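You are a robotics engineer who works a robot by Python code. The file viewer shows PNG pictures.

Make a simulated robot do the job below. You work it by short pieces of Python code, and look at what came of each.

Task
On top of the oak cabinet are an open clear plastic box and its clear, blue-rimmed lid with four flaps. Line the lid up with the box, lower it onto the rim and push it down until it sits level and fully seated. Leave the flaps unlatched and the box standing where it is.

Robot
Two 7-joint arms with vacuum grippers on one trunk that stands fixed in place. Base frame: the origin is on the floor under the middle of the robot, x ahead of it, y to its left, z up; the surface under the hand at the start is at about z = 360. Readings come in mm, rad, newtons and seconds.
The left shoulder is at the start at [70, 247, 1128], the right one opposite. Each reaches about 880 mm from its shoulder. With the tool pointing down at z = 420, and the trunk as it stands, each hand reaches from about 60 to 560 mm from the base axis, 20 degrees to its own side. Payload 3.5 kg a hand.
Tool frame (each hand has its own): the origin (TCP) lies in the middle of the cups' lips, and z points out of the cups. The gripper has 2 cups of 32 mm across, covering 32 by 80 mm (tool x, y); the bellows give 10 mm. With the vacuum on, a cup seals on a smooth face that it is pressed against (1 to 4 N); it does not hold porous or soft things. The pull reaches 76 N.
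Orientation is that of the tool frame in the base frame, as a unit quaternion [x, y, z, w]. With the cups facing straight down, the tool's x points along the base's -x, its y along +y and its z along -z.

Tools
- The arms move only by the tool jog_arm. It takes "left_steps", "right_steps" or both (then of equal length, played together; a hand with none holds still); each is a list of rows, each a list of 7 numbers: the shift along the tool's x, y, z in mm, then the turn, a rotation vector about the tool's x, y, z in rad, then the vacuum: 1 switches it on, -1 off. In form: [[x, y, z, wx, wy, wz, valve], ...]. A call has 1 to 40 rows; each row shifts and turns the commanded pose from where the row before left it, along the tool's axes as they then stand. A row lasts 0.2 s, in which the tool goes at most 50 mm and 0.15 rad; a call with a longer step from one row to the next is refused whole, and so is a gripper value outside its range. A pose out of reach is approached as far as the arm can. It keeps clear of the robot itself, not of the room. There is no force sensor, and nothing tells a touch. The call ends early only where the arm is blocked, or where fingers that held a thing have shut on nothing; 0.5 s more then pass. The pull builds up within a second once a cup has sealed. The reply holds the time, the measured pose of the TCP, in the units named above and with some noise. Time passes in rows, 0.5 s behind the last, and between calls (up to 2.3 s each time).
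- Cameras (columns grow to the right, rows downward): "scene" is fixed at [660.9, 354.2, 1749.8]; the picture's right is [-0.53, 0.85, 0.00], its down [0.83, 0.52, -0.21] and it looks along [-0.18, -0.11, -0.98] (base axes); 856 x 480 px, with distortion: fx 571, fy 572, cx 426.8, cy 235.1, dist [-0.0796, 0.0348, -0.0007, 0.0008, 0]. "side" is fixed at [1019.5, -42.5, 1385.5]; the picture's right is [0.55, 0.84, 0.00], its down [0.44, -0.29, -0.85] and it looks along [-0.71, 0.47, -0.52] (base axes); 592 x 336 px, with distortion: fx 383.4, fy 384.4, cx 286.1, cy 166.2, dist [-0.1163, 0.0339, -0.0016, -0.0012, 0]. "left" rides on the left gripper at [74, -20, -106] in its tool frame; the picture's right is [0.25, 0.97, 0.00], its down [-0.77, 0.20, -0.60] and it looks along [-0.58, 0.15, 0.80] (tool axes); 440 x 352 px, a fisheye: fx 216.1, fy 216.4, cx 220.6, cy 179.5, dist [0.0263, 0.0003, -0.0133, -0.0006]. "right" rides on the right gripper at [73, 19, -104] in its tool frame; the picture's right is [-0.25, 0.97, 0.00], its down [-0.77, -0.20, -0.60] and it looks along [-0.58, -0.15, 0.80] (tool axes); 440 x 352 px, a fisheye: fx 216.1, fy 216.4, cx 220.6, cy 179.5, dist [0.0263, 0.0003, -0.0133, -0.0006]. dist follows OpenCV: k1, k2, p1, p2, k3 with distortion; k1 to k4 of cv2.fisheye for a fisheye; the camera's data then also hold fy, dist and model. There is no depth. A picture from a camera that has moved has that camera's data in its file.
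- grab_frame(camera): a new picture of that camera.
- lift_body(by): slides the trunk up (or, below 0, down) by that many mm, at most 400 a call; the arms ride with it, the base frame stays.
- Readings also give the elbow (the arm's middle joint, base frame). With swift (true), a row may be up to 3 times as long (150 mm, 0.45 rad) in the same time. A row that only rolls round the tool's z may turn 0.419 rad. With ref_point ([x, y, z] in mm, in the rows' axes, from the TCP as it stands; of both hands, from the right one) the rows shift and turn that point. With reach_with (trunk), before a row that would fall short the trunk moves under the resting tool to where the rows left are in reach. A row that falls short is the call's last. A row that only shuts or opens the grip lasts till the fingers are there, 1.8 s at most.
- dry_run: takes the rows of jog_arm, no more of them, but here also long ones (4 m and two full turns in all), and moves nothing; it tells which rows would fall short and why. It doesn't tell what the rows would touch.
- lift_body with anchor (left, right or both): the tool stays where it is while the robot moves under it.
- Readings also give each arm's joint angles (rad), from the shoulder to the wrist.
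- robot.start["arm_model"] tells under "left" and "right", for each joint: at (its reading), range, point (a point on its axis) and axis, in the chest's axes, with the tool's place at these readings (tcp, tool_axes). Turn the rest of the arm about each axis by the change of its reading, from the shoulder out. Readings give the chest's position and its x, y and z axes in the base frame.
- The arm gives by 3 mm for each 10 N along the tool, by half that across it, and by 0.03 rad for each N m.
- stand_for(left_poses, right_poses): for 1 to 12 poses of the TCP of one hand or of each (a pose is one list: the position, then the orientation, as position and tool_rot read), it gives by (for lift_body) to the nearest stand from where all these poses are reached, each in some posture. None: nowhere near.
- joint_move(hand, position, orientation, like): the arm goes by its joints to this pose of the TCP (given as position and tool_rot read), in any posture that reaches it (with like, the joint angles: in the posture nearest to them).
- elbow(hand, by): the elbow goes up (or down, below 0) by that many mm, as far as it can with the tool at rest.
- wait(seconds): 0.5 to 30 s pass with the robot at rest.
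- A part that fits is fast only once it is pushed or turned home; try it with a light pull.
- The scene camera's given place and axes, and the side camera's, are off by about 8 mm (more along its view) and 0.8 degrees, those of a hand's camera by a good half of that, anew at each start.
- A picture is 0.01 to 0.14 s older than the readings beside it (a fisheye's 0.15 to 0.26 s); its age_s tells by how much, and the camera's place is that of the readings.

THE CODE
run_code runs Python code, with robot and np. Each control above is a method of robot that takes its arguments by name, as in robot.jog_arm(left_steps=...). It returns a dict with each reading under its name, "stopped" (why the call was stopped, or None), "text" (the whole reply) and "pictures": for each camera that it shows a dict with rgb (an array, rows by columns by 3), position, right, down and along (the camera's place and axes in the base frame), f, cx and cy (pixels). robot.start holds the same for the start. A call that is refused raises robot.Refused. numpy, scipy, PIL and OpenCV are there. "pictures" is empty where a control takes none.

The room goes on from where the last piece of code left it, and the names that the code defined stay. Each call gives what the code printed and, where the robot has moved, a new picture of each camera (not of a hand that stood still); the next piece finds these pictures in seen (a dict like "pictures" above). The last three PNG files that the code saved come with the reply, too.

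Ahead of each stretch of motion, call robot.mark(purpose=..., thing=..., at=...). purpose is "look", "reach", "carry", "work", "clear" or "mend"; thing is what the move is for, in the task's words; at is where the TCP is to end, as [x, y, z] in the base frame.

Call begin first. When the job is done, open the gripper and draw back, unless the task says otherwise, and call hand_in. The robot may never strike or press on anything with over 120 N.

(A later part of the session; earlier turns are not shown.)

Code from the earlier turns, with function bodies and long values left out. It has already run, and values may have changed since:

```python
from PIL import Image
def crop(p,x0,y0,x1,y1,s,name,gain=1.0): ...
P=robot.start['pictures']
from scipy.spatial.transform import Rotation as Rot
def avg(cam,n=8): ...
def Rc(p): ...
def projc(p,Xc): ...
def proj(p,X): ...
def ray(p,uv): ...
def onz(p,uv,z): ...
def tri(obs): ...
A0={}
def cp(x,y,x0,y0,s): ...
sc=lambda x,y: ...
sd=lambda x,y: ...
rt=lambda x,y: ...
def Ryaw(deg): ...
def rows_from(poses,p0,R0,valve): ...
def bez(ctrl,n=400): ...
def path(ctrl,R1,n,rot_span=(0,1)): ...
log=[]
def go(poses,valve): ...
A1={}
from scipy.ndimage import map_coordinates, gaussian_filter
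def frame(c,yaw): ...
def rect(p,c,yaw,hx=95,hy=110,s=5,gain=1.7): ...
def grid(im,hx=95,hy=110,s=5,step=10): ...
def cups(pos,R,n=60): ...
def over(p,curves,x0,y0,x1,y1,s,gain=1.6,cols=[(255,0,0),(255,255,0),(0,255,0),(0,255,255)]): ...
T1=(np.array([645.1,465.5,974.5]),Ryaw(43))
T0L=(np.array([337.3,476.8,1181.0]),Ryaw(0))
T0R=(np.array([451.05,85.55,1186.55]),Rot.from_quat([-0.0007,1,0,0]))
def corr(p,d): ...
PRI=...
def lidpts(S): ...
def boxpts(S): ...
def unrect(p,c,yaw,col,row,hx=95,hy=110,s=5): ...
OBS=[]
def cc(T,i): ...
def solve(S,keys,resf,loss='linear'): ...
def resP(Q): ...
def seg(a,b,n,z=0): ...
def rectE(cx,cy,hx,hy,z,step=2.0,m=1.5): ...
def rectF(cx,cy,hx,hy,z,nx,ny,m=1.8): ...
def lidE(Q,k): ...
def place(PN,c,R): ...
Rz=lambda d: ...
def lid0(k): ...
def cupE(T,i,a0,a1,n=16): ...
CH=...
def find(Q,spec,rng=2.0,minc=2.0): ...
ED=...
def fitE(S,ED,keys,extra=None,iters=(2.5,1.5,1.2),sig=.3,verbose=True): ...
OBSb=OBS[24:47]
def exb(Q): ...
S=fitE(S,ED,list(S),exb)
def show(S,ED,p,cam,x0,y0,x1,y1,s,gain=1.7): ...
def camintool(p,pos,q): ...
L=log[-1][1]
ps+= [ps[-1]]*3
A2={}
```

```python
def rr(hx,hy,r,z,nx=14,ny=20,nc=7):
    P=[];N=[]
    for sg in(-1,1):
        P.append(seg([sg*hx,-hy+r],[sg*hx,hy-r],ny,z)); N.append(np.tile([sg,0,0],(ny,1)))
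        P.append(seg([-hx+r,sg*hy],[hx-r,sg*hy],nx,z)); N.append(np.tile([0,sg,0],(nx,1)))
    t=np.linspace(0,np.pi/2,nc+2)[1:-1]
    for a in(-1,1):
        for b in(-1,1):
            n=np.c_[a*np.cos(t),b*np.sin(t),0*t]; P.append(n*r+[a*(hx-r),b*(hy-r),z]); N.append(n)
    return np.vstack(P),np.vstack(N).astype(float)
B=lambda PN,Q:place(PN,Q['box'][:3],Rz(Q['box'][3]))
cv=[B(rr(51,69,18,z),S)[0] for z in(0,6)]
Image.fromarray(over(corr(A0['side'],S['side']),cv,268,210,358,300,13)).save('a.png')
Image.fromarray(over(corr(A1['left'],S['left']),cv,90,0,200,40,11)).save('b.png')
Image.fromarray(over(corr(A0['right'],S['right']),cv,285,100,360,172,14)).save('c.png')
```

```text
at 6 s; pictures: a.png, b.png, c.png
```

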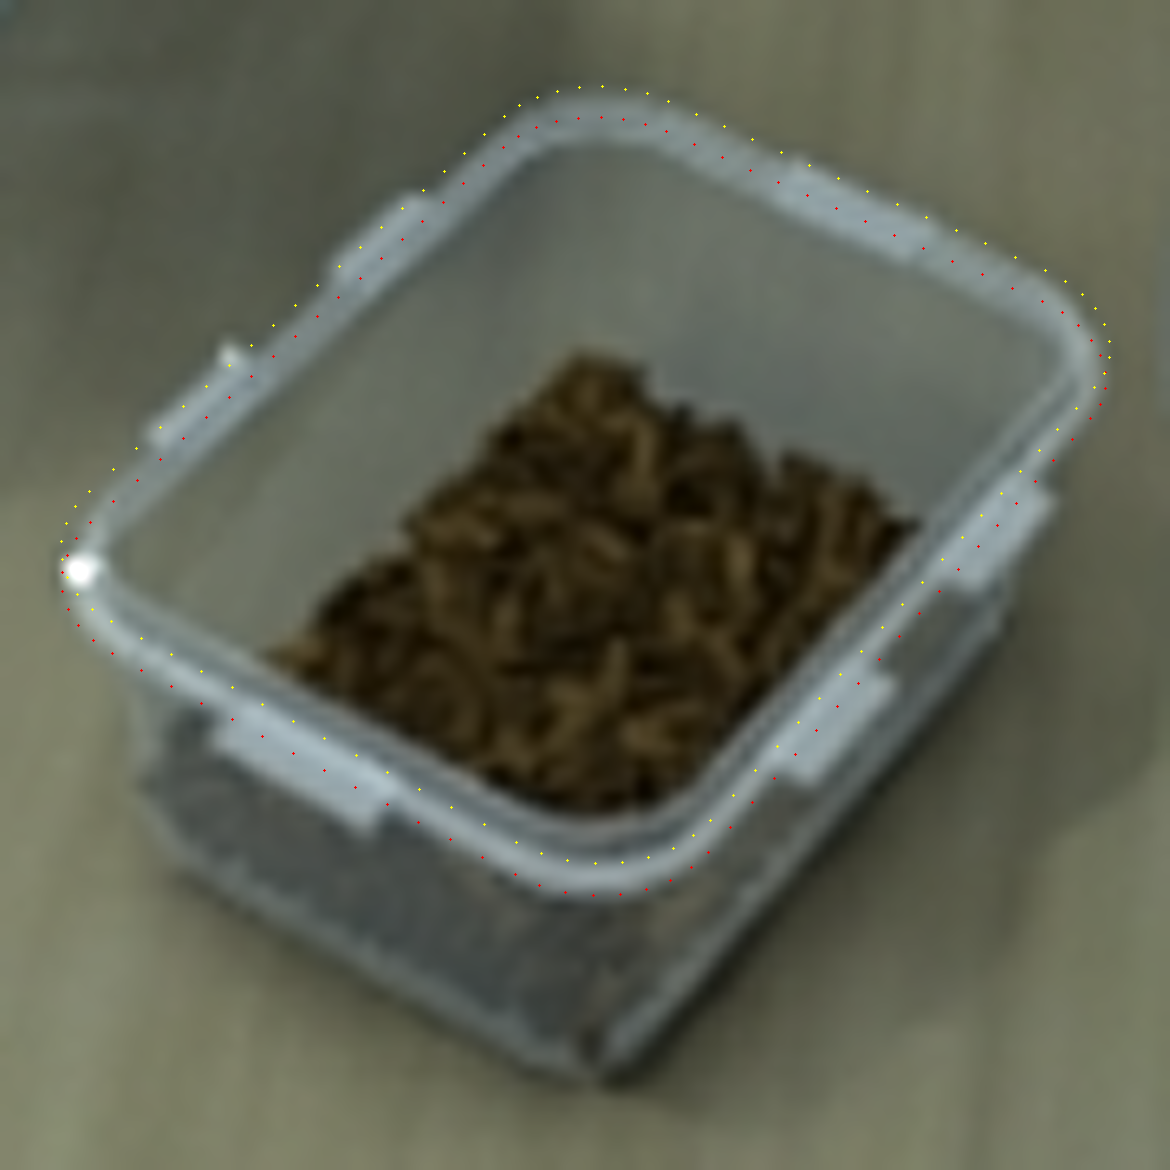

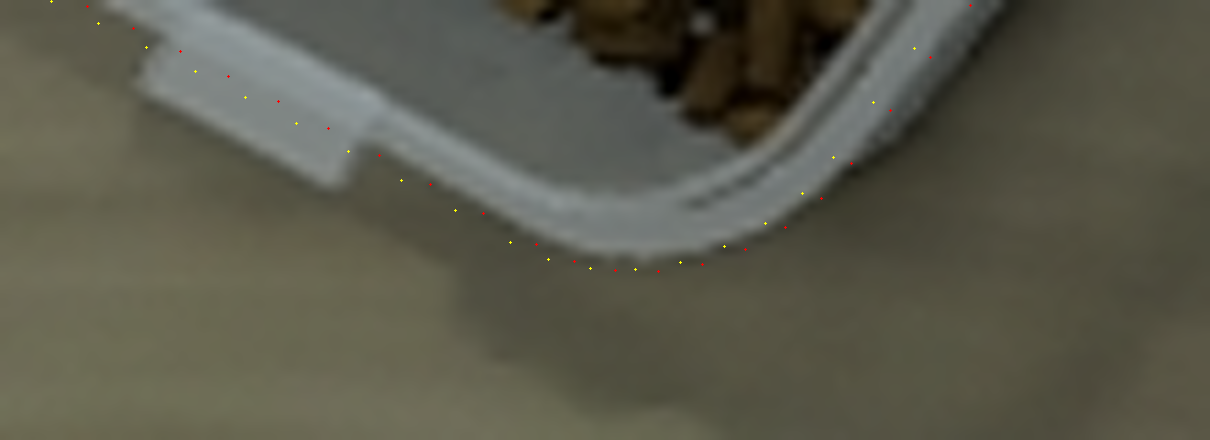

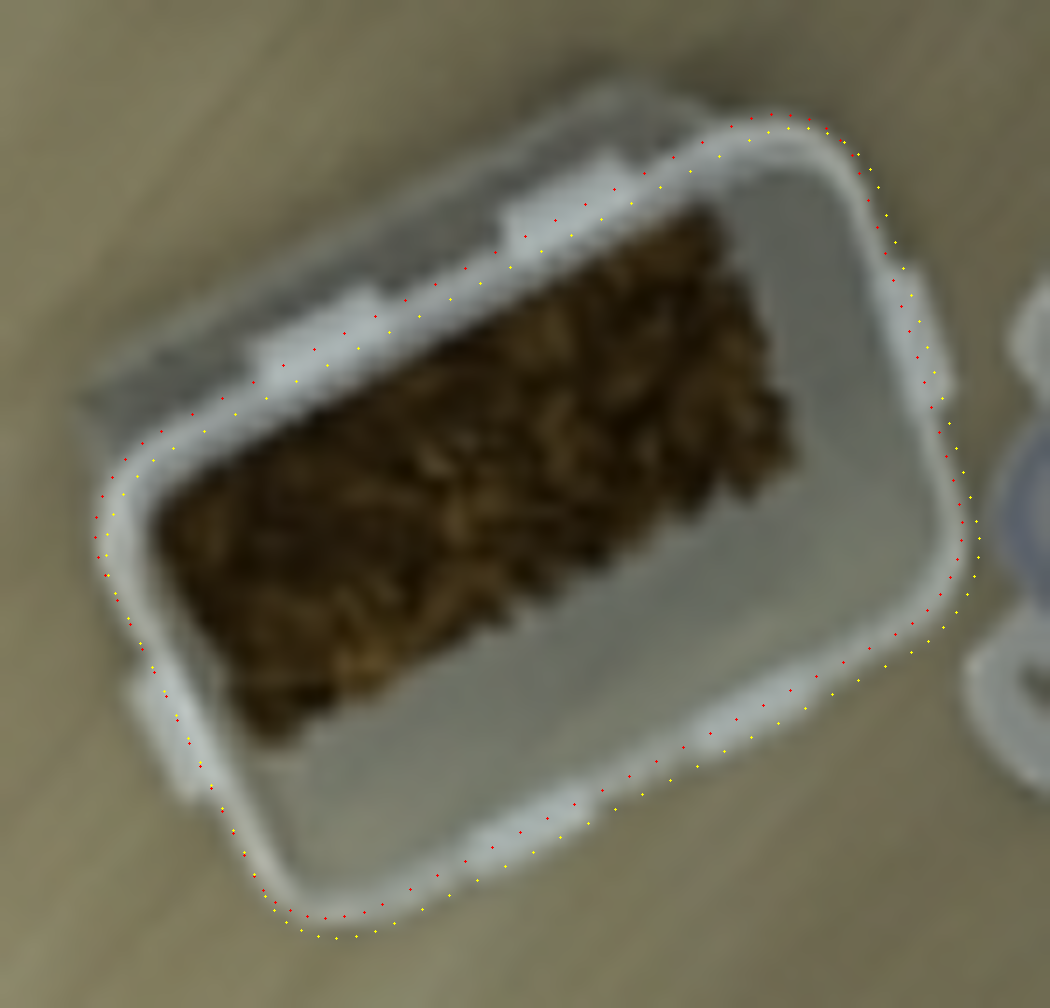

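```python
ps=path([[646.6,474.8,950],[642,470,985],[616.4,284.4,990],[616.4,284.4,932]],Ryaw(19.67),16,(0.2,0.92))
for q,R in ps: print(q.round(0),end=' ')
robot.mark(purpose='carry',thing='lid',at=[616.4,284.4,932])
r=go(ps,1)
A3={}
for c in ['scene','side','right','left']: A3[c],_=avg(c,10)
crop(A3['left'],60,0,370,250,4,'a.png',1.8)
crop(A3['side'],255,180,375,300,9,'b.png',1.6)
crop(A3['scene'],325,245,470,370,8,'c.png',1.8)
```

```text
[647. 475. 848.] [647. 475. 857.] [646. 474. 872.] [646. 473. 891.] [645. 469. 913.] [643. 458. 936.] [640. 439. 954.] [636. 414. 965.] [631. 387. 970.] [627. 361. 971.] [624. 336. 969.] [621. 315. 963.] [618. 298. 955.] [617. 288. 944.] [616. 285. 935.] [616. 284. 932.] time: 9.8
left_position: [617.0, 283.6, 932.7]
left_tool_rot: [-0.172, 0.985, 0.002, -0.002]
left_joint angles: [2.25, -0.091, -0.298, 1.48, -0.4, -0.763, 0.51]
left_elbow: [368.9, 224.9, 1325.3]
right_position: [450.0, 84.9, 1187.7]
right_tool_rot: [-0.001, 1.0, 0.0, 0.0]
right_joint angles: [2.618, -0.243, 1.066, 1.264, 1.154, -1.194, -0.077]
right_elbow: [253.9, -133.6, 1418.1]
left joints allow a turn about the tool's z of: [1.047, -3.491]
trunk travel left (down, up): [-623.0, 217.0]
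chest position: [0.2, -1.8, 1128.0]
chest axes: [[1.0, 0.0, 0.0], [0.0, 1.0, 0.0001], [0.0, -0.0001, 1.0]]
cmd [616.4 284.4 932. ] [-0.1708  0.9853  0.      0.    ] stopped None
at 10 s; pictures: scene, left, side, a.png, b.png, c.png
```

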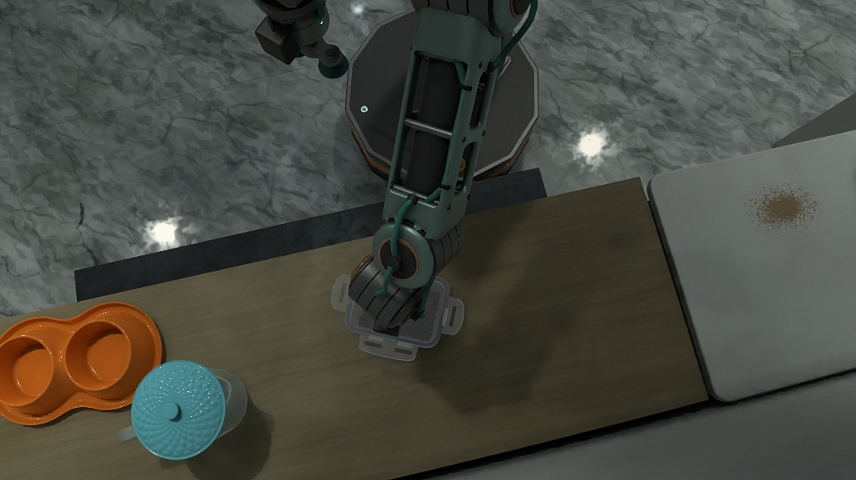

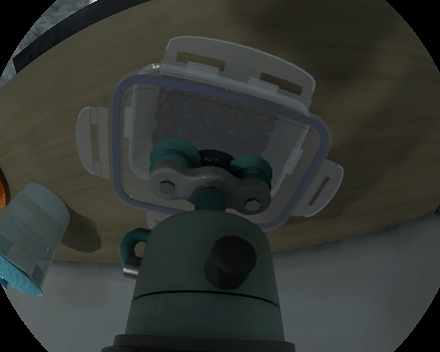

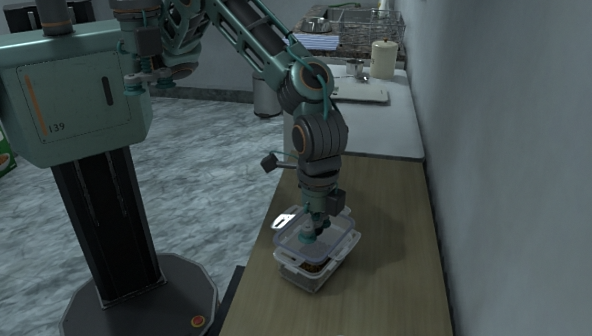

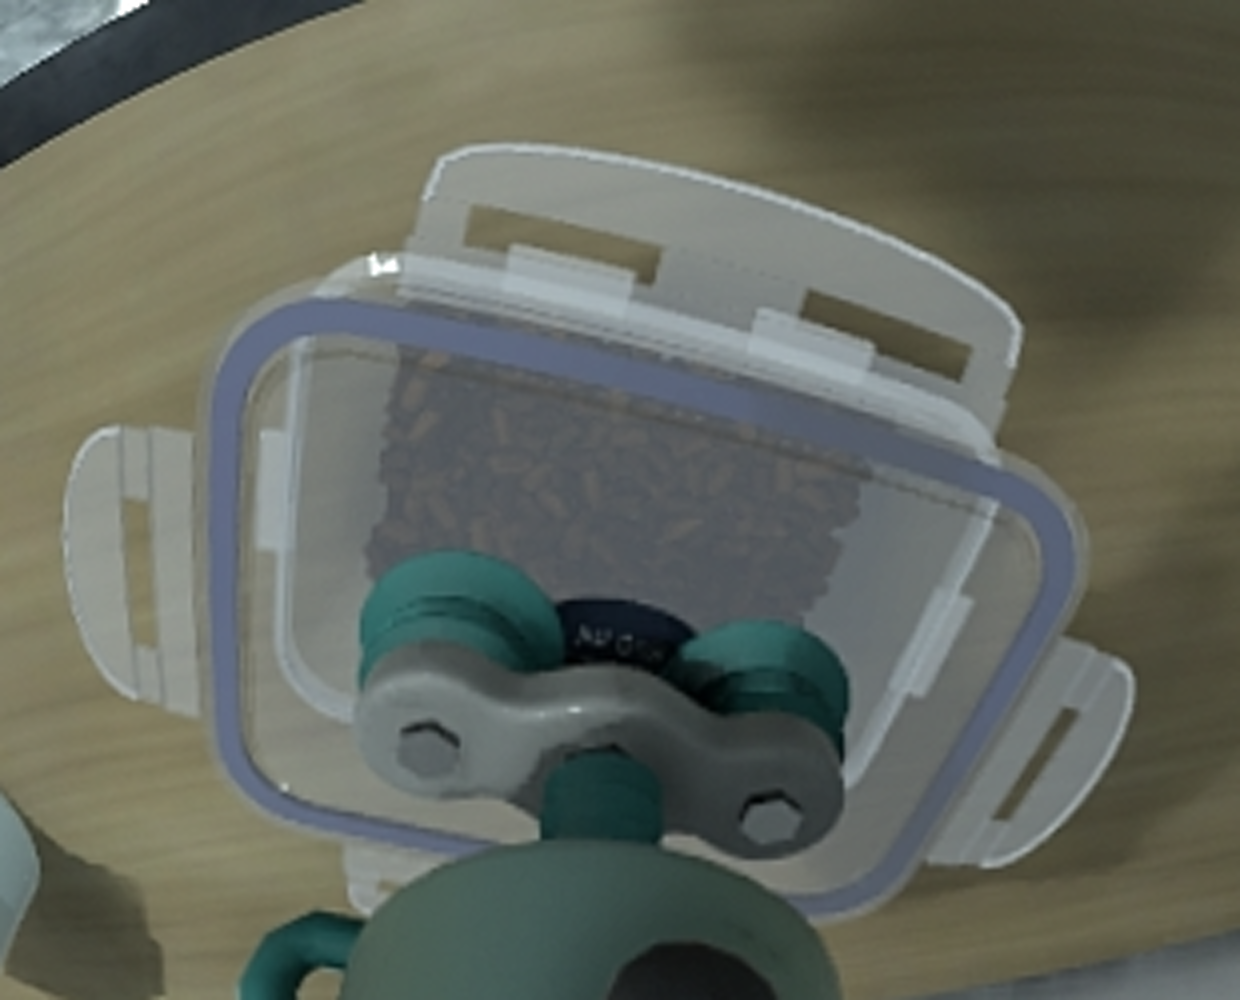

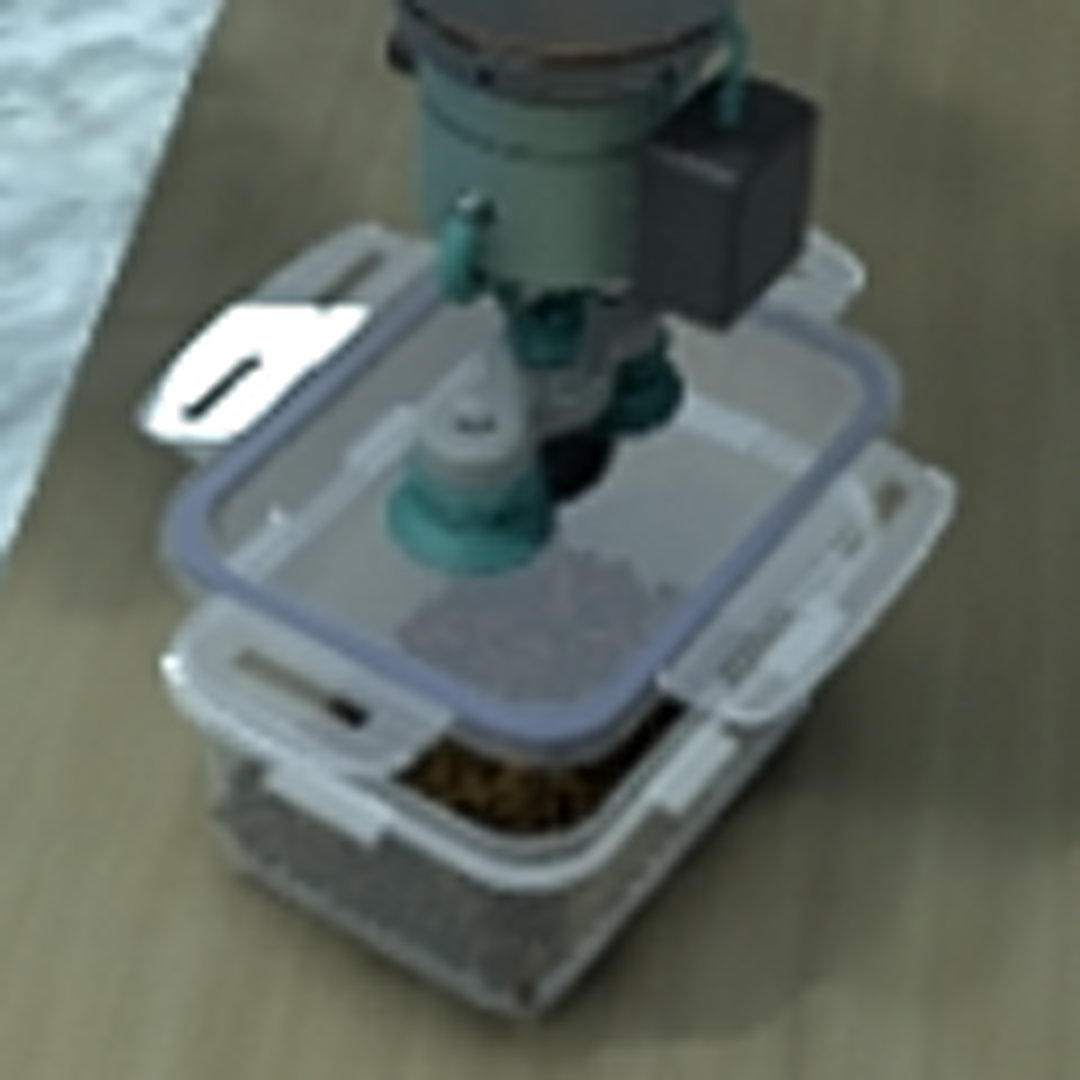

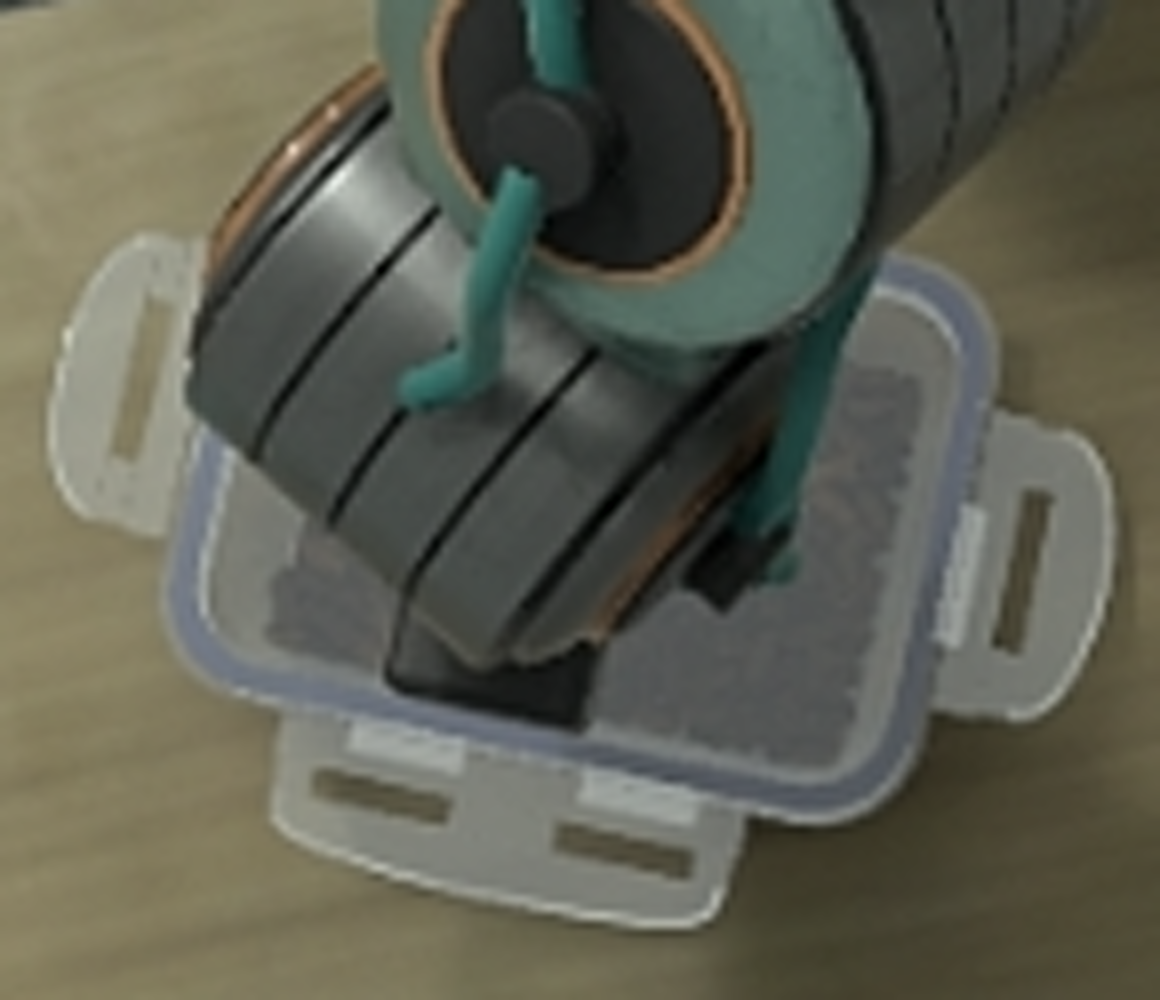

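```python
S['left1']=S['left'].copy();S['left2']=S['left'].copy();S['left3']=S['left'].copy()
S['lid3']=np.array([616.5,284.4,932.3,19.67,0,0])
S['ring']=np.array([50.,67.8,17.,44.,61.8,11.,-1.5])
S['be']=np.array([51,69,18,55.7,73.8,22,10.9,13.,1.])
def RL(v): return Rot.from_rotvec(np.radians([v[4],v[5],0]))*Rz(v[3])
def sub(PN,m): return PN[0][m],PN[1][m]
def ringE(Q,o):
    g=Q['ring']; return rr(*(g[:3] if o else g[3:6]),g[6])
def lidf(key,fn,mask=None):
    m=slice(None) if mask is None else mask(fn(S)[0])
    if key=='lid': return lambda Q:place(sub(fn(Q),m),Q['lid'][:3],Rz(Q['lid'][3]))
    return lambda Q:place(sub(fn(Q),m),Q[key][:3],RL(Q[key]))
def tabE(Q,k):
    hx,hy,r,ax,ay,b,l1,l2,zf=Q['be']
    if k in 'LR':
        s=1 if k=='R' else -1
        P=[seg([-l2+2,s*ay],[l2-2,s*ay],10),seg([-l2,s*(ay-1.5)],[-l2,s*(ay-3)],2),seg([l2,s*(ay-1.5)],[l2,s*(ay-3)],2)]; N=[[0,s,0]]*10+[[-1,0,0]]*2+[[1,0,0]]*2
    else:
        s=1 if k[0]=='b' else -1; c=b*(1 if k[1]=='2' else -1)
        P=[seg([s*ax,c-l1+2],[s*ax,c+l1-2],10),seg([s*(ax-1.5),c-l1],[s*(ax-3),c-l1],2),seg([s*(ax-1.5),c+l1],[s*(ax-3),c+l1],2)]; N=[[s,0,0]]*10+[[0,-1,0]]*2+[[0,1,0]]*2
    return np.vstack(P),np.array(N,float)
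def flE(Q): return rr(*Q['be'][:3],Q['be'][8],20,30)
notab=lambda P:~(((abs(P[:,1])>68)&(abs(P[:,0])<16))|((abs(P[:,0])>50)&(abs(abs(P[:,1])-22)<14)))
def boxf(fn,mask=None):
    m=slice(None) if mask is None else mask(fn(S)[0]); return lambda Q:B(sub(fn(Q),m),Q)
ED2=[(('left1' if e[1] is A1['left'] else e[0]),)+e[1:] for e in ED if not(e[5].startswith('cupL') and e[1] is A0['left'])]
for k in ['t1','t2','L','R']: ED2.append(('left2',A2['left'],lid0(k),'b',1,'lid '+k))
for k in ['L','R','b1','b2']: ED2.append(('scene',A3['scene'],lidf('lid3',lambda Q,k=k:lidE(Q,k)),'b',1,'lid3 '+k))
for k in ['L','R']: ED2.append(('left3',A3['left'],lidf('lid3',lambda Q,k=k:lidE(Q,k)),'b',1,'lid3 '+k))
for k in ['t1','t2']: ED2.append(('left3',A3['left'],lidf('lid3',lambda Q,k=k:lidE(Q,k),lambda P:P[:,0]<-60.5),'b',1,'lid3 '+k))
for o in(0,1):
    fn=lambda Q,o=o:ringE(Q,o); sg=-1 if o else 1
    ED2+=[('scene',A0['scene'],lidf('lid',fn),'blue',sg,'ring'),('side',A0['side'],lidf('lid',fn),'blue',sg,'ring'),('side',A3['side'],lidf('lid3',fn,lambda P:(P[:,1]<-45)|(P[:,0]>20)),'bg',sg,'ring3')]
CH['bg']=lambda im:im[...,2]-im[...,1]
for k in ['t1','t2','L','R','b1','b2']: ED2.append(('scene',A0['scene'],boxf(lambda Q,k=k:tabE(Q,k)),'b',-1,'tab '+k))
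ED2.append(('scene',A0['scene'],boxf(flE,notab),'b',-1,'flange'))
for k in ['t1','t2','L','R']: ED2.append(('left3',A3['left'],boxf(lambda Q,k=k:tabE(Q,k)),'b',-1,'tab '+k))
Image.fromarray(show(S,ED2,A3['left'],'left3',60,20,360,240,4)).save('a.png')
Image.fromarray(show(S,ED2,A2['left'],'left2',60,20,360,240,4)).save('b.png')
Image.fromarray(show(S,ED2,A3['scene'],'scene',325,245,470,370,8)).save('c.png')
```

```text
at 10 s; pictures: a.png, b.png, c.png
```

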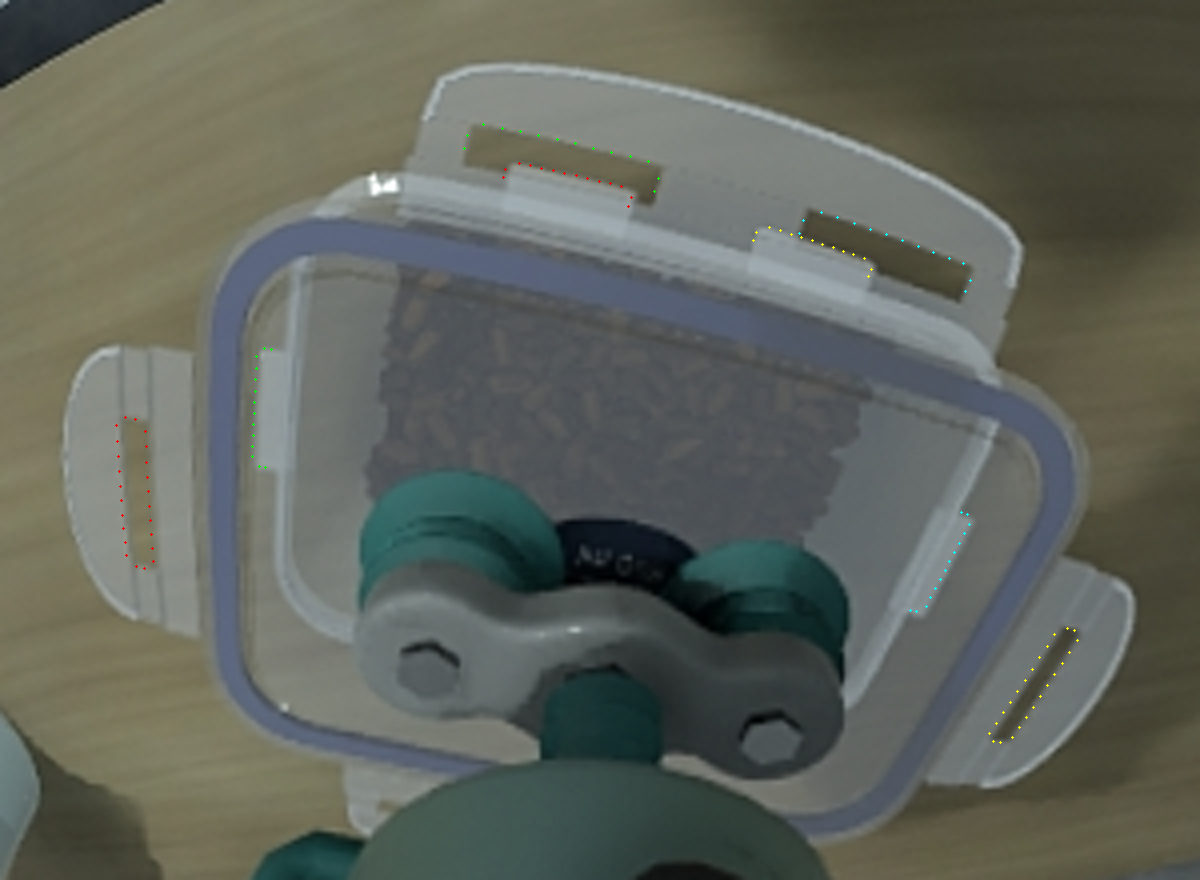

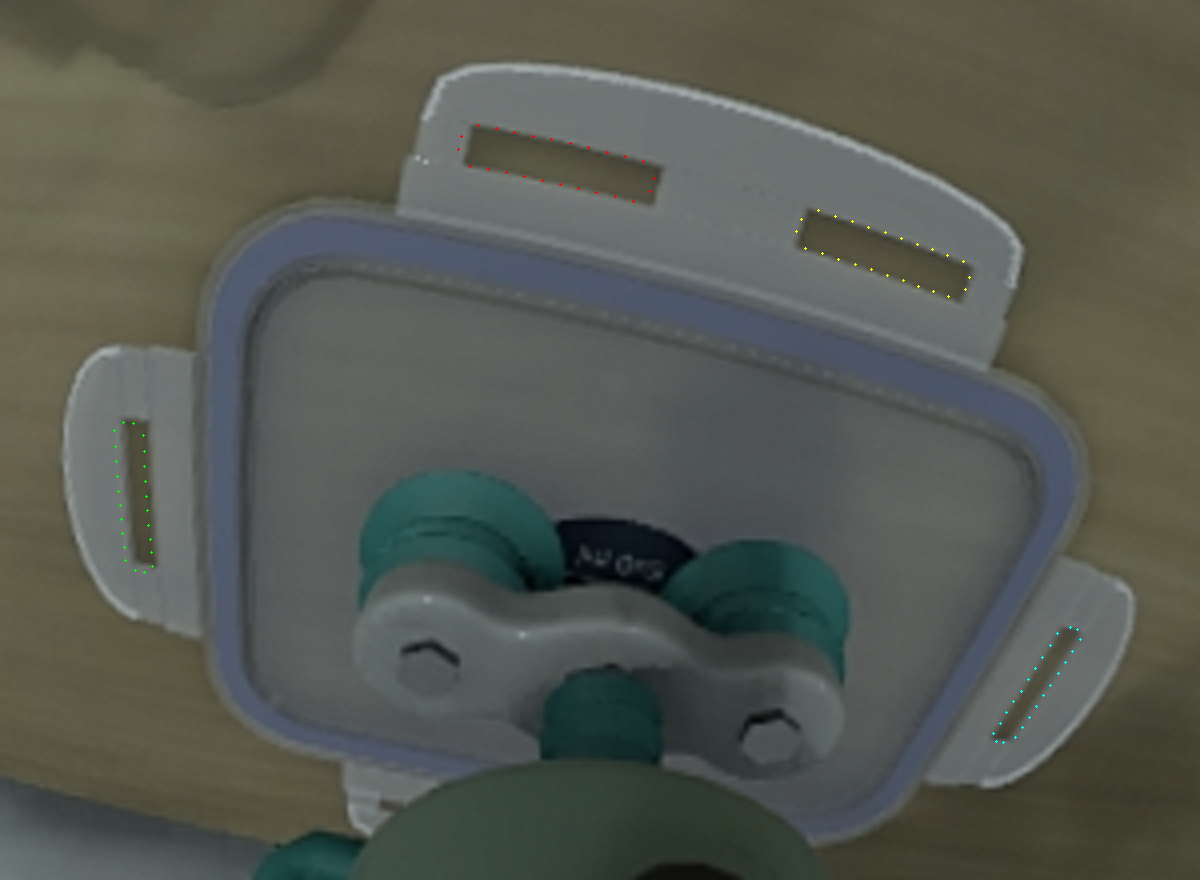

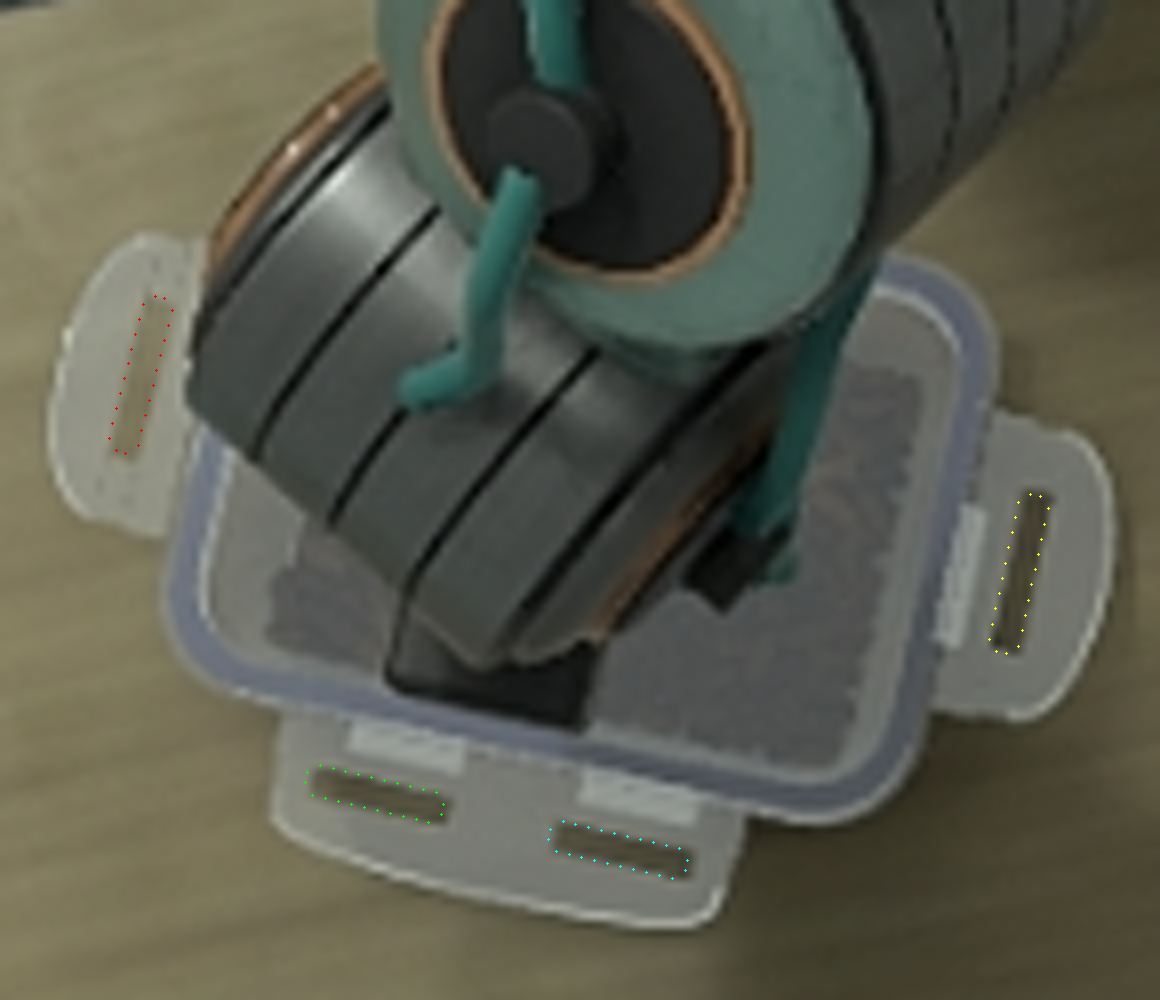

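```python
sg6=np.array([.6,.6,.6,.15,.15,.15])
def ex2(Q):
    return np.concatenate([exb(Q)]+[(Q[k]-Q['left'])/sg6 for k in('left1','left2','left3')]+[[(Q['be'][8]-1)/1.0],Q['lid3'][4:]/.4])
S=fitE(S,ED2,list(S),ex2,iters=(2.0,1.2))
print('lid - box',(S['lid3'][:4]-S['box']).round(2))
```

```text
scene lid t1 24 mean -0.08 rms 0.09 | scene lid t2 24 mean -0.06 rms 0.12 | scene lid L 24 mean -0.07 rms 0.10 | scene lid R 24 mean -0.02 rms 0.13 | scene lid b1 24 mean 0.09 rms 0.14 | scene lid b2 24 mean 0.09 rms 0.13 | scene lid lab 32 mean -0.00 rms 0.10 | left1 lid t1 24 mean -0.09 rms 0.13 | left1 lid t2 24 mean -0.05 rms 0.14 | left1 lid L 24 mean 0.02 rms 0.15 | left1 lid R 24 mean 0.12 rms 0.18 | left1 lid lab 32 mean -0.02 rms 0.12 | side lid t1 24 mean -0.01 rms 0.13 | side lid t2 24 mean 0.00 rms 0.16 | side lid L 24 mean -0.07 rms 0.10 | side lid b1 24 mean 0.07 rms 0.13 | side lid b2 24 mean 0.21 rms 0.07 | side lid lab 32 mean 0.00 rms 0.12 | right lid t1 24 mean -0.20 rms 0.10 | right lid t2 24 mean -0.17 rms 0.12 | right lid L 24 mean -0.05 rms 0.09 | right lid R 24 mean 0.00 rms 0.07 | right lid lab 32 mean 0.03 rms 0.07 | left1 cupL0 24 mean -0.02 rms 0.17 | left1 cupL1 23 mean 0.02 rms 0.18 | right cupR0 23 mean -0.03 rms 0.07 | right cupR1 24 mean 0.04 rms 0.14 | scene cup 16 mean -0.07 rms 0.20 | scene cup 16 mean -0.06 rms 0.18 | scene cup 16 mean -0.02 rms 0.08 | side cup 16 mean -0.03 rms 0.21 | side cup 10 mean 0.08 rms 0.16 | side cup 10 mean 0.10 rms 0.20 | side cup 12 mean 0.05 rms 0.21 | left2 lid t1 24 mean -0.15 rms 0.12 | left2 lid t2 24 mean -0.07 rms 0.13 | left2 lid L 23 mean 0.29 rms 0.27 | left2 lid R 24 mean 0.52 rms 0.23 | scene lid3 L 24 mean -0.22 rms 0.17 | scene lid3 R 24 mean -0.01 rms 0.17 | scene lid3 b1 24 mean 0.03 rms 0.11 |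 scene lid3 b2 24 mean 0.03 rms 0.10 | left3 lid3 L 24 mean -0.21 rms 0.28 | left3 lid3 R 24 mean 0.58 rms 0.23 | left3 lid3 t1 14 mean -0.08 rms 0.13 | left3 lid3 t2 14 mean 0.06 rms 0.09 | scene ring 96 mean -0.23 rms 0.12 | side ring 96 mean 0.33 rms 0.24 | side ring3 60 mean 0.18 rms 0.11 | scene ring 96 mean 0.20 rms 0.17 | side ring 88 mean -0.33 rms 0.26 | side ring3 58 mean -0.19 rms 0.22 | scene tab t1 14 mean -0.03 rms 0.16 | scene tab t2 14 mean -0.08 rms 0.10 | scene tab L 14 mean 0.00 rms 0.12 | scene tab R 14 mean 0.00 rms 0.11 | scene tab b1 14 mean 0.08 rms 0.09 | scene tab b2 14 mean 0.02 rms 0.08 | scene flange 76 mean -0.00 rms 0.09 | left3 tab t1 14 mean 0.08 rms 0.11 | left3 tab t2 14 mean -0.09 rms 0.11 | left3 tab L 14 mean 0.05 rms 0.18 | left3 tab R 14 mean -0.03 rms 0.09 | 
scene [ 4.74  4.09  1.19 -0.01  0.18 -0.22] [0.92 0.56 0.56 0.04 0.07 0.03]
side [-1.11  2.93 -2.35  0.06  0.23  0.05] [0.71 0.68 0.52 0.04 0.06 0.03]
left [ 5.87  3.75 -6.86 -0.36  0.29 -0.19] [0.37 0.5  0.55 0.09 0.06 0.09]
right [ 5.640e+00  4.700e-01 -1.243e+01 -1.600e-01  1.000e-02 -4.200e-01] [0.12 0.36 0.52 0.08 0.04 0.06]
lid [646.57 475.29 848.39  43.13] [0.18 0.21 0.58 0.05]
box [616.25 284.64 894.77  19.8 ] [0.2  0.15 0.61 0.06]
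ld [62.58 21.99 80.58  0.59] [0.05 0.04 0.06 0.16]
bd [53.22 21.98 71.35] [0.2  0.2  0.29]
ls [ 2.66 12.36 14.15 17.76 13.36] [0.02 0.04 0.06 0.09 0.08]
cup [16.31 24.15  0.12] [0.05 0.05 0.49]
left1 [ 5.93  3.91 -6.49 -0.46  0.3  -0.08] [0.2  0.36 0.47 0.09 0.08 0.07]
left2 [ 5.5   3.88 -7.66 -0.48  0.29 -0.24] [0.27 0.44 0.47 0.14 0.08 0.07]
left3 [ 6.14  3.58 -6.51 -0.24  0.21 -0.26] [0.27 0.47 0.45 0.13 0.07 0.07]
lid3 [ 6.1640e+02  2.8503e+02  9.3149e+02  2.0090e+01 -1.4000e-01 -5.0000e-02] [0.18 0.13 0.59 0.07 0.09 0.16]
ring [50.11 68.26 17.97 44.5  62.29 15.44  0.34] [0.07 0.1  0.32 0.06 0.09 0.33 0.2 ]
be [50.69 68.71 19.06 55.77 73.73 21.91 10.98 13.08  0.65] [0.09 0.12 0.38 0.07 0.1  0.08 0.07 0.09 0.68]
lid - box [ 0.15  0.39 36.71  0.29]
at 10 s; pictures: none, as the robot has not moved
```

```python
robot.mark(purpose='carry',thing='lid',at=[616.25,284.0,904])
r=go(path([[616.25,284.0,925],[616.25,284.0,915],[616.25,284.0,904]],Ryaw(19.4),7,(0,.5)),1)
A4={}
for c in ['scene','side','right','left']: A4[c],_=avg(c,10)
crop(A4['left'],60,0,370,250,4,'a.png',1.8)
crop(A4['side'],255,180,375,300,9,'b.png',1.6)
crop(A4['scene'],325,245,470,370,8,'c.png',1.8)
```

```text
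time: 11.5
left_position: [617.7, 282.6, 902.9]
left_tool_rot: [-0.168, 0.986, 0.001, 0.0]
left_joint angles: [2.197, -0.093, -0.295, 1.478, -0.387, -0.712, 0.496]
left_elbow: [376.9, 221.6, 1315.0]
right_position: [450.1, 85.0, 1187.6]
right_tool_rot: [-0.001, 1.0, 0.0, 0.0]
right_joint angles: [2.618, -0.243, 1.066, 1.264, 1.154, -1.194, -0.077]
right_elbow: [253.9, -133.6, 1418.1]
left joints allow a turn about the tool's z of: [0.873, -3.491]
trunk travel left (down, up): [-623.0, 217.0]
chest position: [0.3, -1.7, 1128.0]
chest axes: [[1.0, 0.0, 0.0], [0.0, 1.0, 0.0], [0.0, 0.0, 1.0]]
cmd [616.25 284.   904.  ] [-0.1685  0.9857  0.      0.    ] stopped None
at 12 s; pictures: scene, left, side, a.png, b.png, c.png
```

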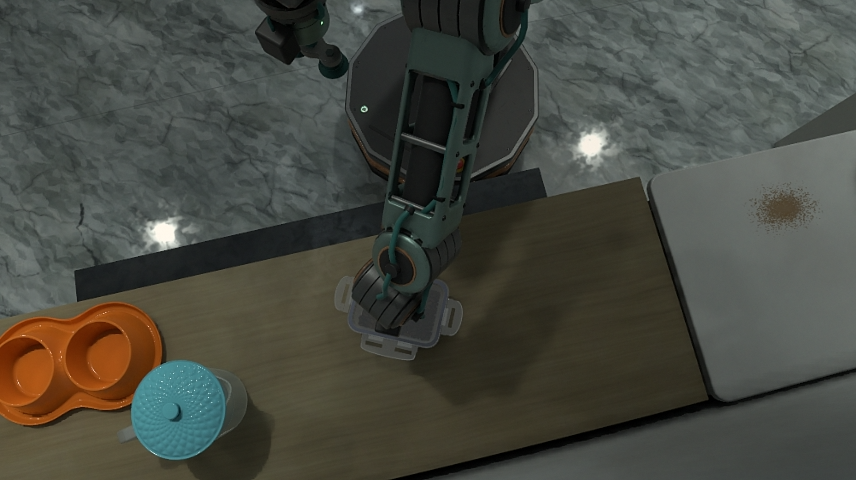

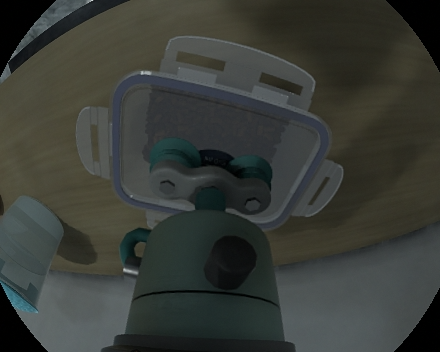

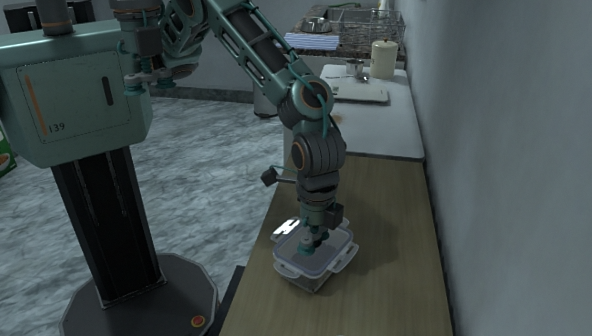

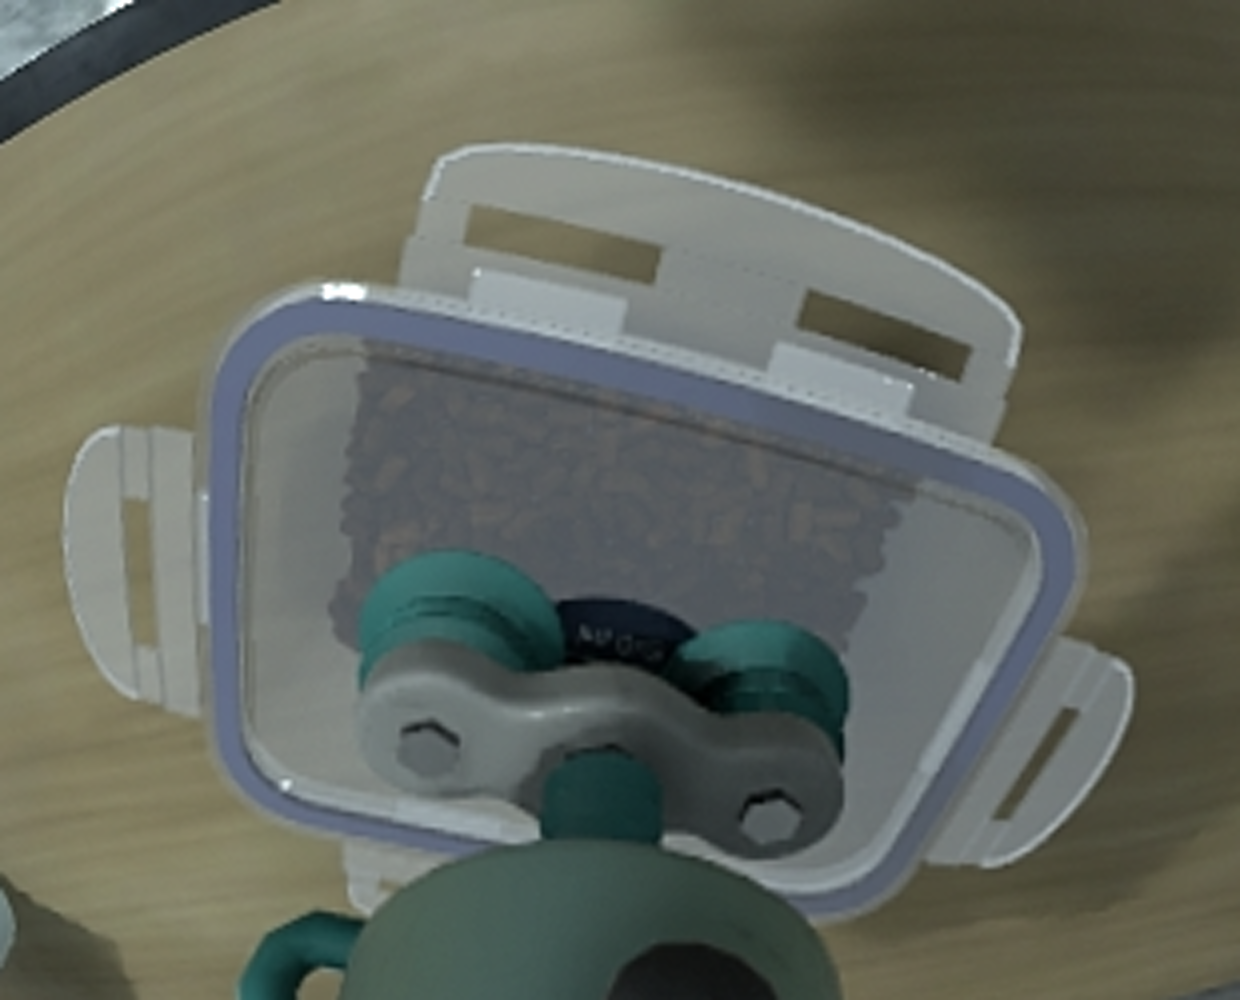

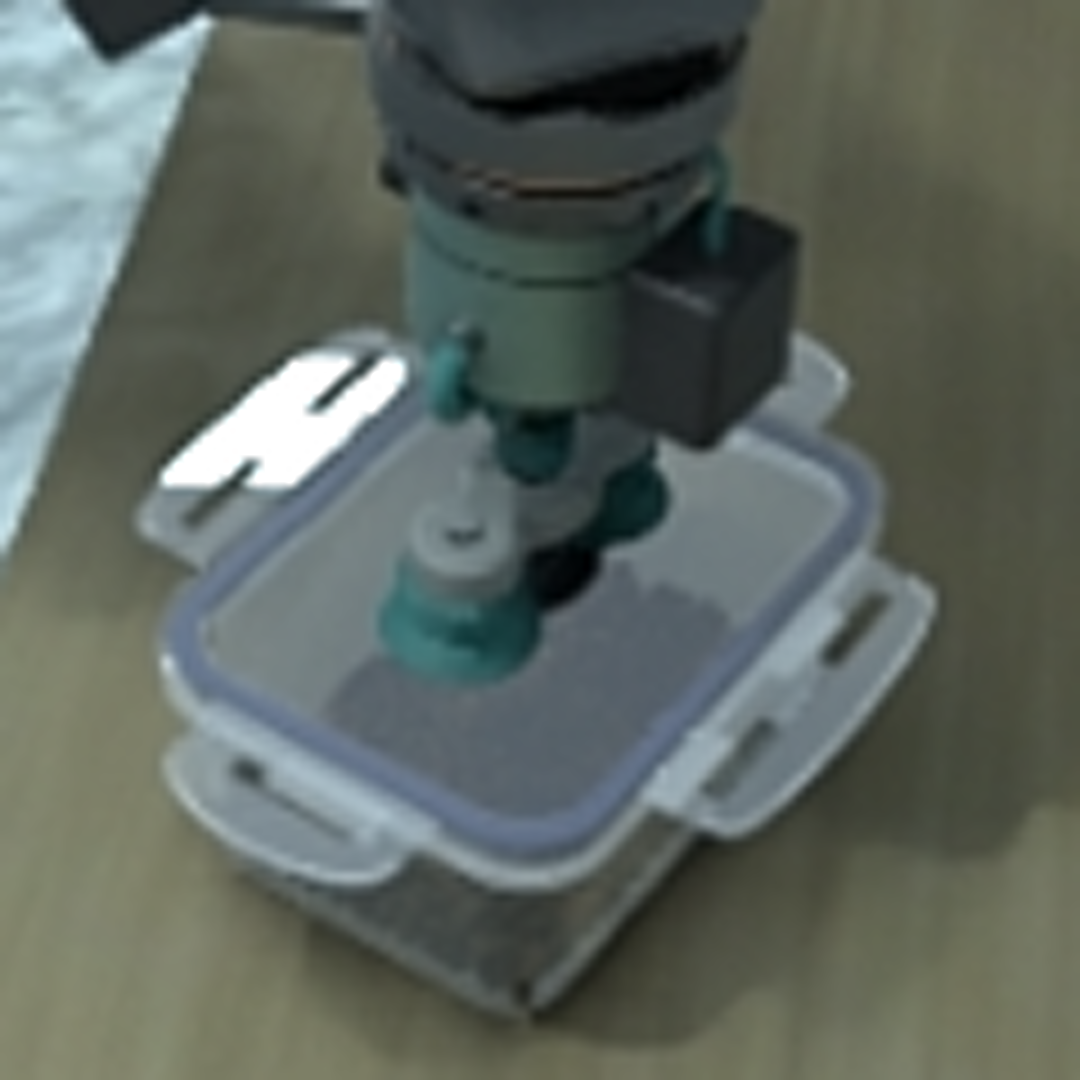

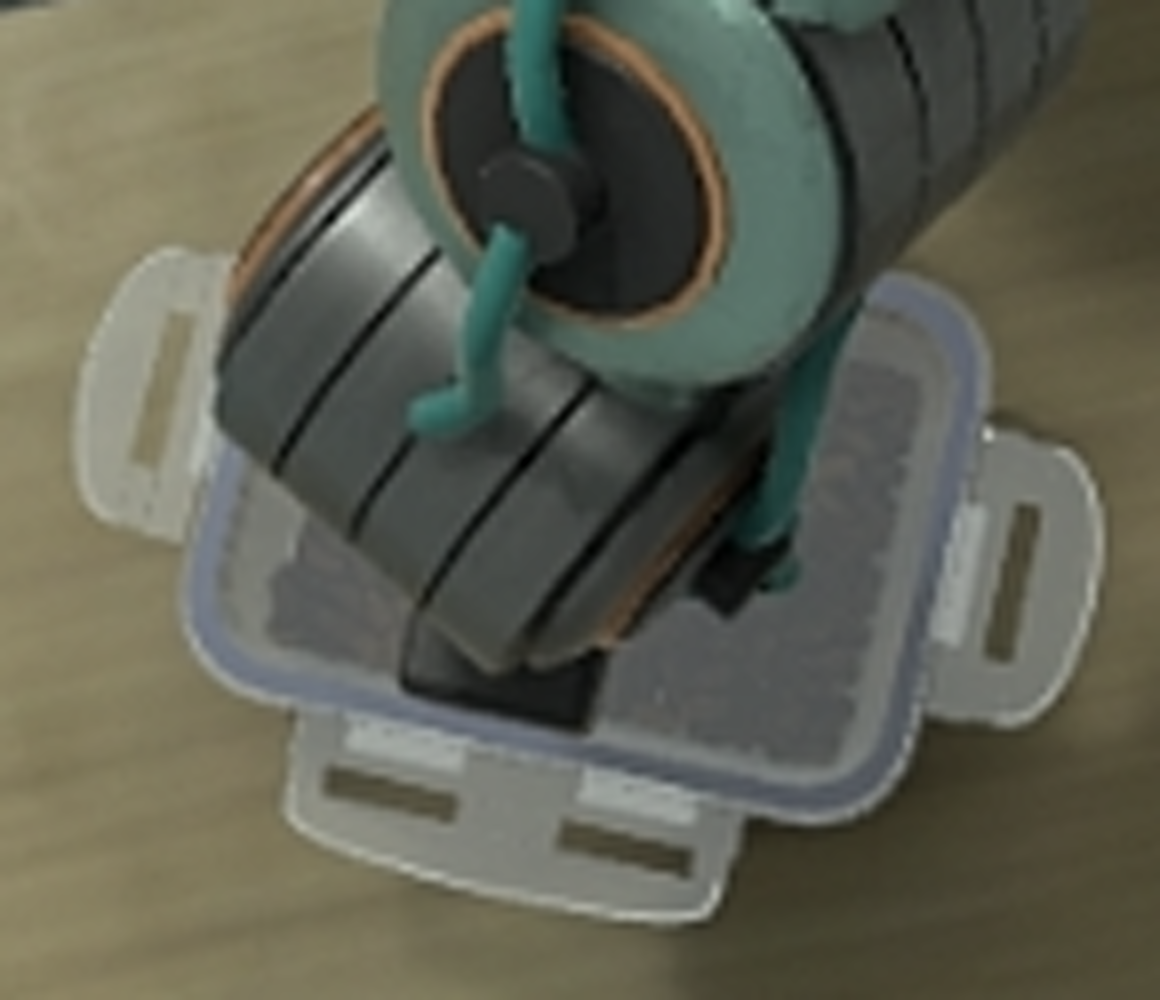

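```python
def measure(A,tag,z0,hand=True,allslots=False,verbose=False):
    global S
    lk='lid'+tag; ck='left'+tag; bk='box'+tag
    S[lk]=np.array([S['box'][0],S['box'][1],z0,S['box'][3],0,0]); S[ck]=S['left'].copy(); S[bk]=S['box'].copy()
    def bf(fn): return lambda Q:place(fn(Q),Q[bk][:3],Rz(Q[bk][3]))
    E=[]
    for k in ['L','R','b1','b2']+(['t1','t2'] if allslots else []): E.append(('scene',A['scene'],lidf(lk,lambda Q,k=k:lidE(Q,k)),'b',1,'lid '+k))
    for k in ['R','b1','b2']+(['t1','t2','L'] if allslots else []): E.append(('scene',A['scene'],bf(lambda Q,k=k:tabE(Q,k)),'b',-1,'tab '+k))
    for o in(0,1): E.append(('side',A['side'],lidf(lk,lambda Q,o=o:ringE(Q,o),(lambda P:(P[:,1]<-45)|(P[:,0]>20)) if not allslots else None),'bg',-1 if o else 1,'ring'))
    if hand:
        for k in ['L','R','t1','t2']: E.append((ck,A['left'],lidf(lk,lambda Q,k=k:lidE(Q,k)),'b',1,'lid '+k))
        for k in ['t1','t2']: E.append((ck,A['left'],bf(lambda Q,k=k:tabE(Q,k)),'b',-1,'tab '+k))
    ex=lambda Q:np.concatenate([(Q[ck]-Q['left'])/sg6,Q[lk][4:]/2,[(Q[bk][2]-Q['box'][2])/.2]])
    S=fitE(S,E,[lk,ck,bk],ex,iters=(2.5,1.5,1.2),verbose=verbose)
    print('lid - box',(S[lk][:4]-S[bk]).round(2),'tilt',S[lk][4:].round(2),'box moved',(S[bk]-S['box']).round(2)); return E
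np.set_printoptions(suppress=True)
E4=measure(A4,'4',903,verbose=True)
```

```text
scene lid L 24 mean -0.15 rms 0.13 | scene lid R 24 mean -0.04 rms 0.18 | scene lid b1 24 mean 0.00 rms 0.10 | scene lid b2 24 mean 0.03 rms 0.10 | scene tab R 14 mean -0.11 rms 0.15 | scene tab b1 14 mean -0.01 rms 0.07 | scene tab b2 14 mean -0.02 rms 0.14 | side ring 53 mean 0.11 rms 0.14 | side ring 53 mean -0.12 rms 0.18 | left4 lid L 24 mean -0.18 rms 0.24 | left4 lid R 24 mean 0.58 rms 0.27 | left4 lid t1 24 mean -0.21 rms 0.15 | left4 lid t2 24 mean -0.05 rms 0.16 | left4 tab t1 14 mean -0.06 rms 0.08 | left4 tab t2 14 mean 0.00 rms 0.18 | 
lid4 [615.84 284.45 903.36  19.55   0.18   0.07] [0.05 0.06 0.14 0.06 0.1  0.16]
left4 [ 5.46  3.67 -7.14 -0.47  0.41 -0.13] [0.24 0.27 0.13 0.11 0.09 0.08]
box4 [616.06 284.15 894.6   19.93] [0.07 0.08 0.17 0.08]
lid - box [-0.22  0.3   8.76 -0.37] tilt [0.18 0.07] box moved [-0.19 -0.49 -0.17  0.12]
at 12 s; pictures: none, as the robot has not moved
```

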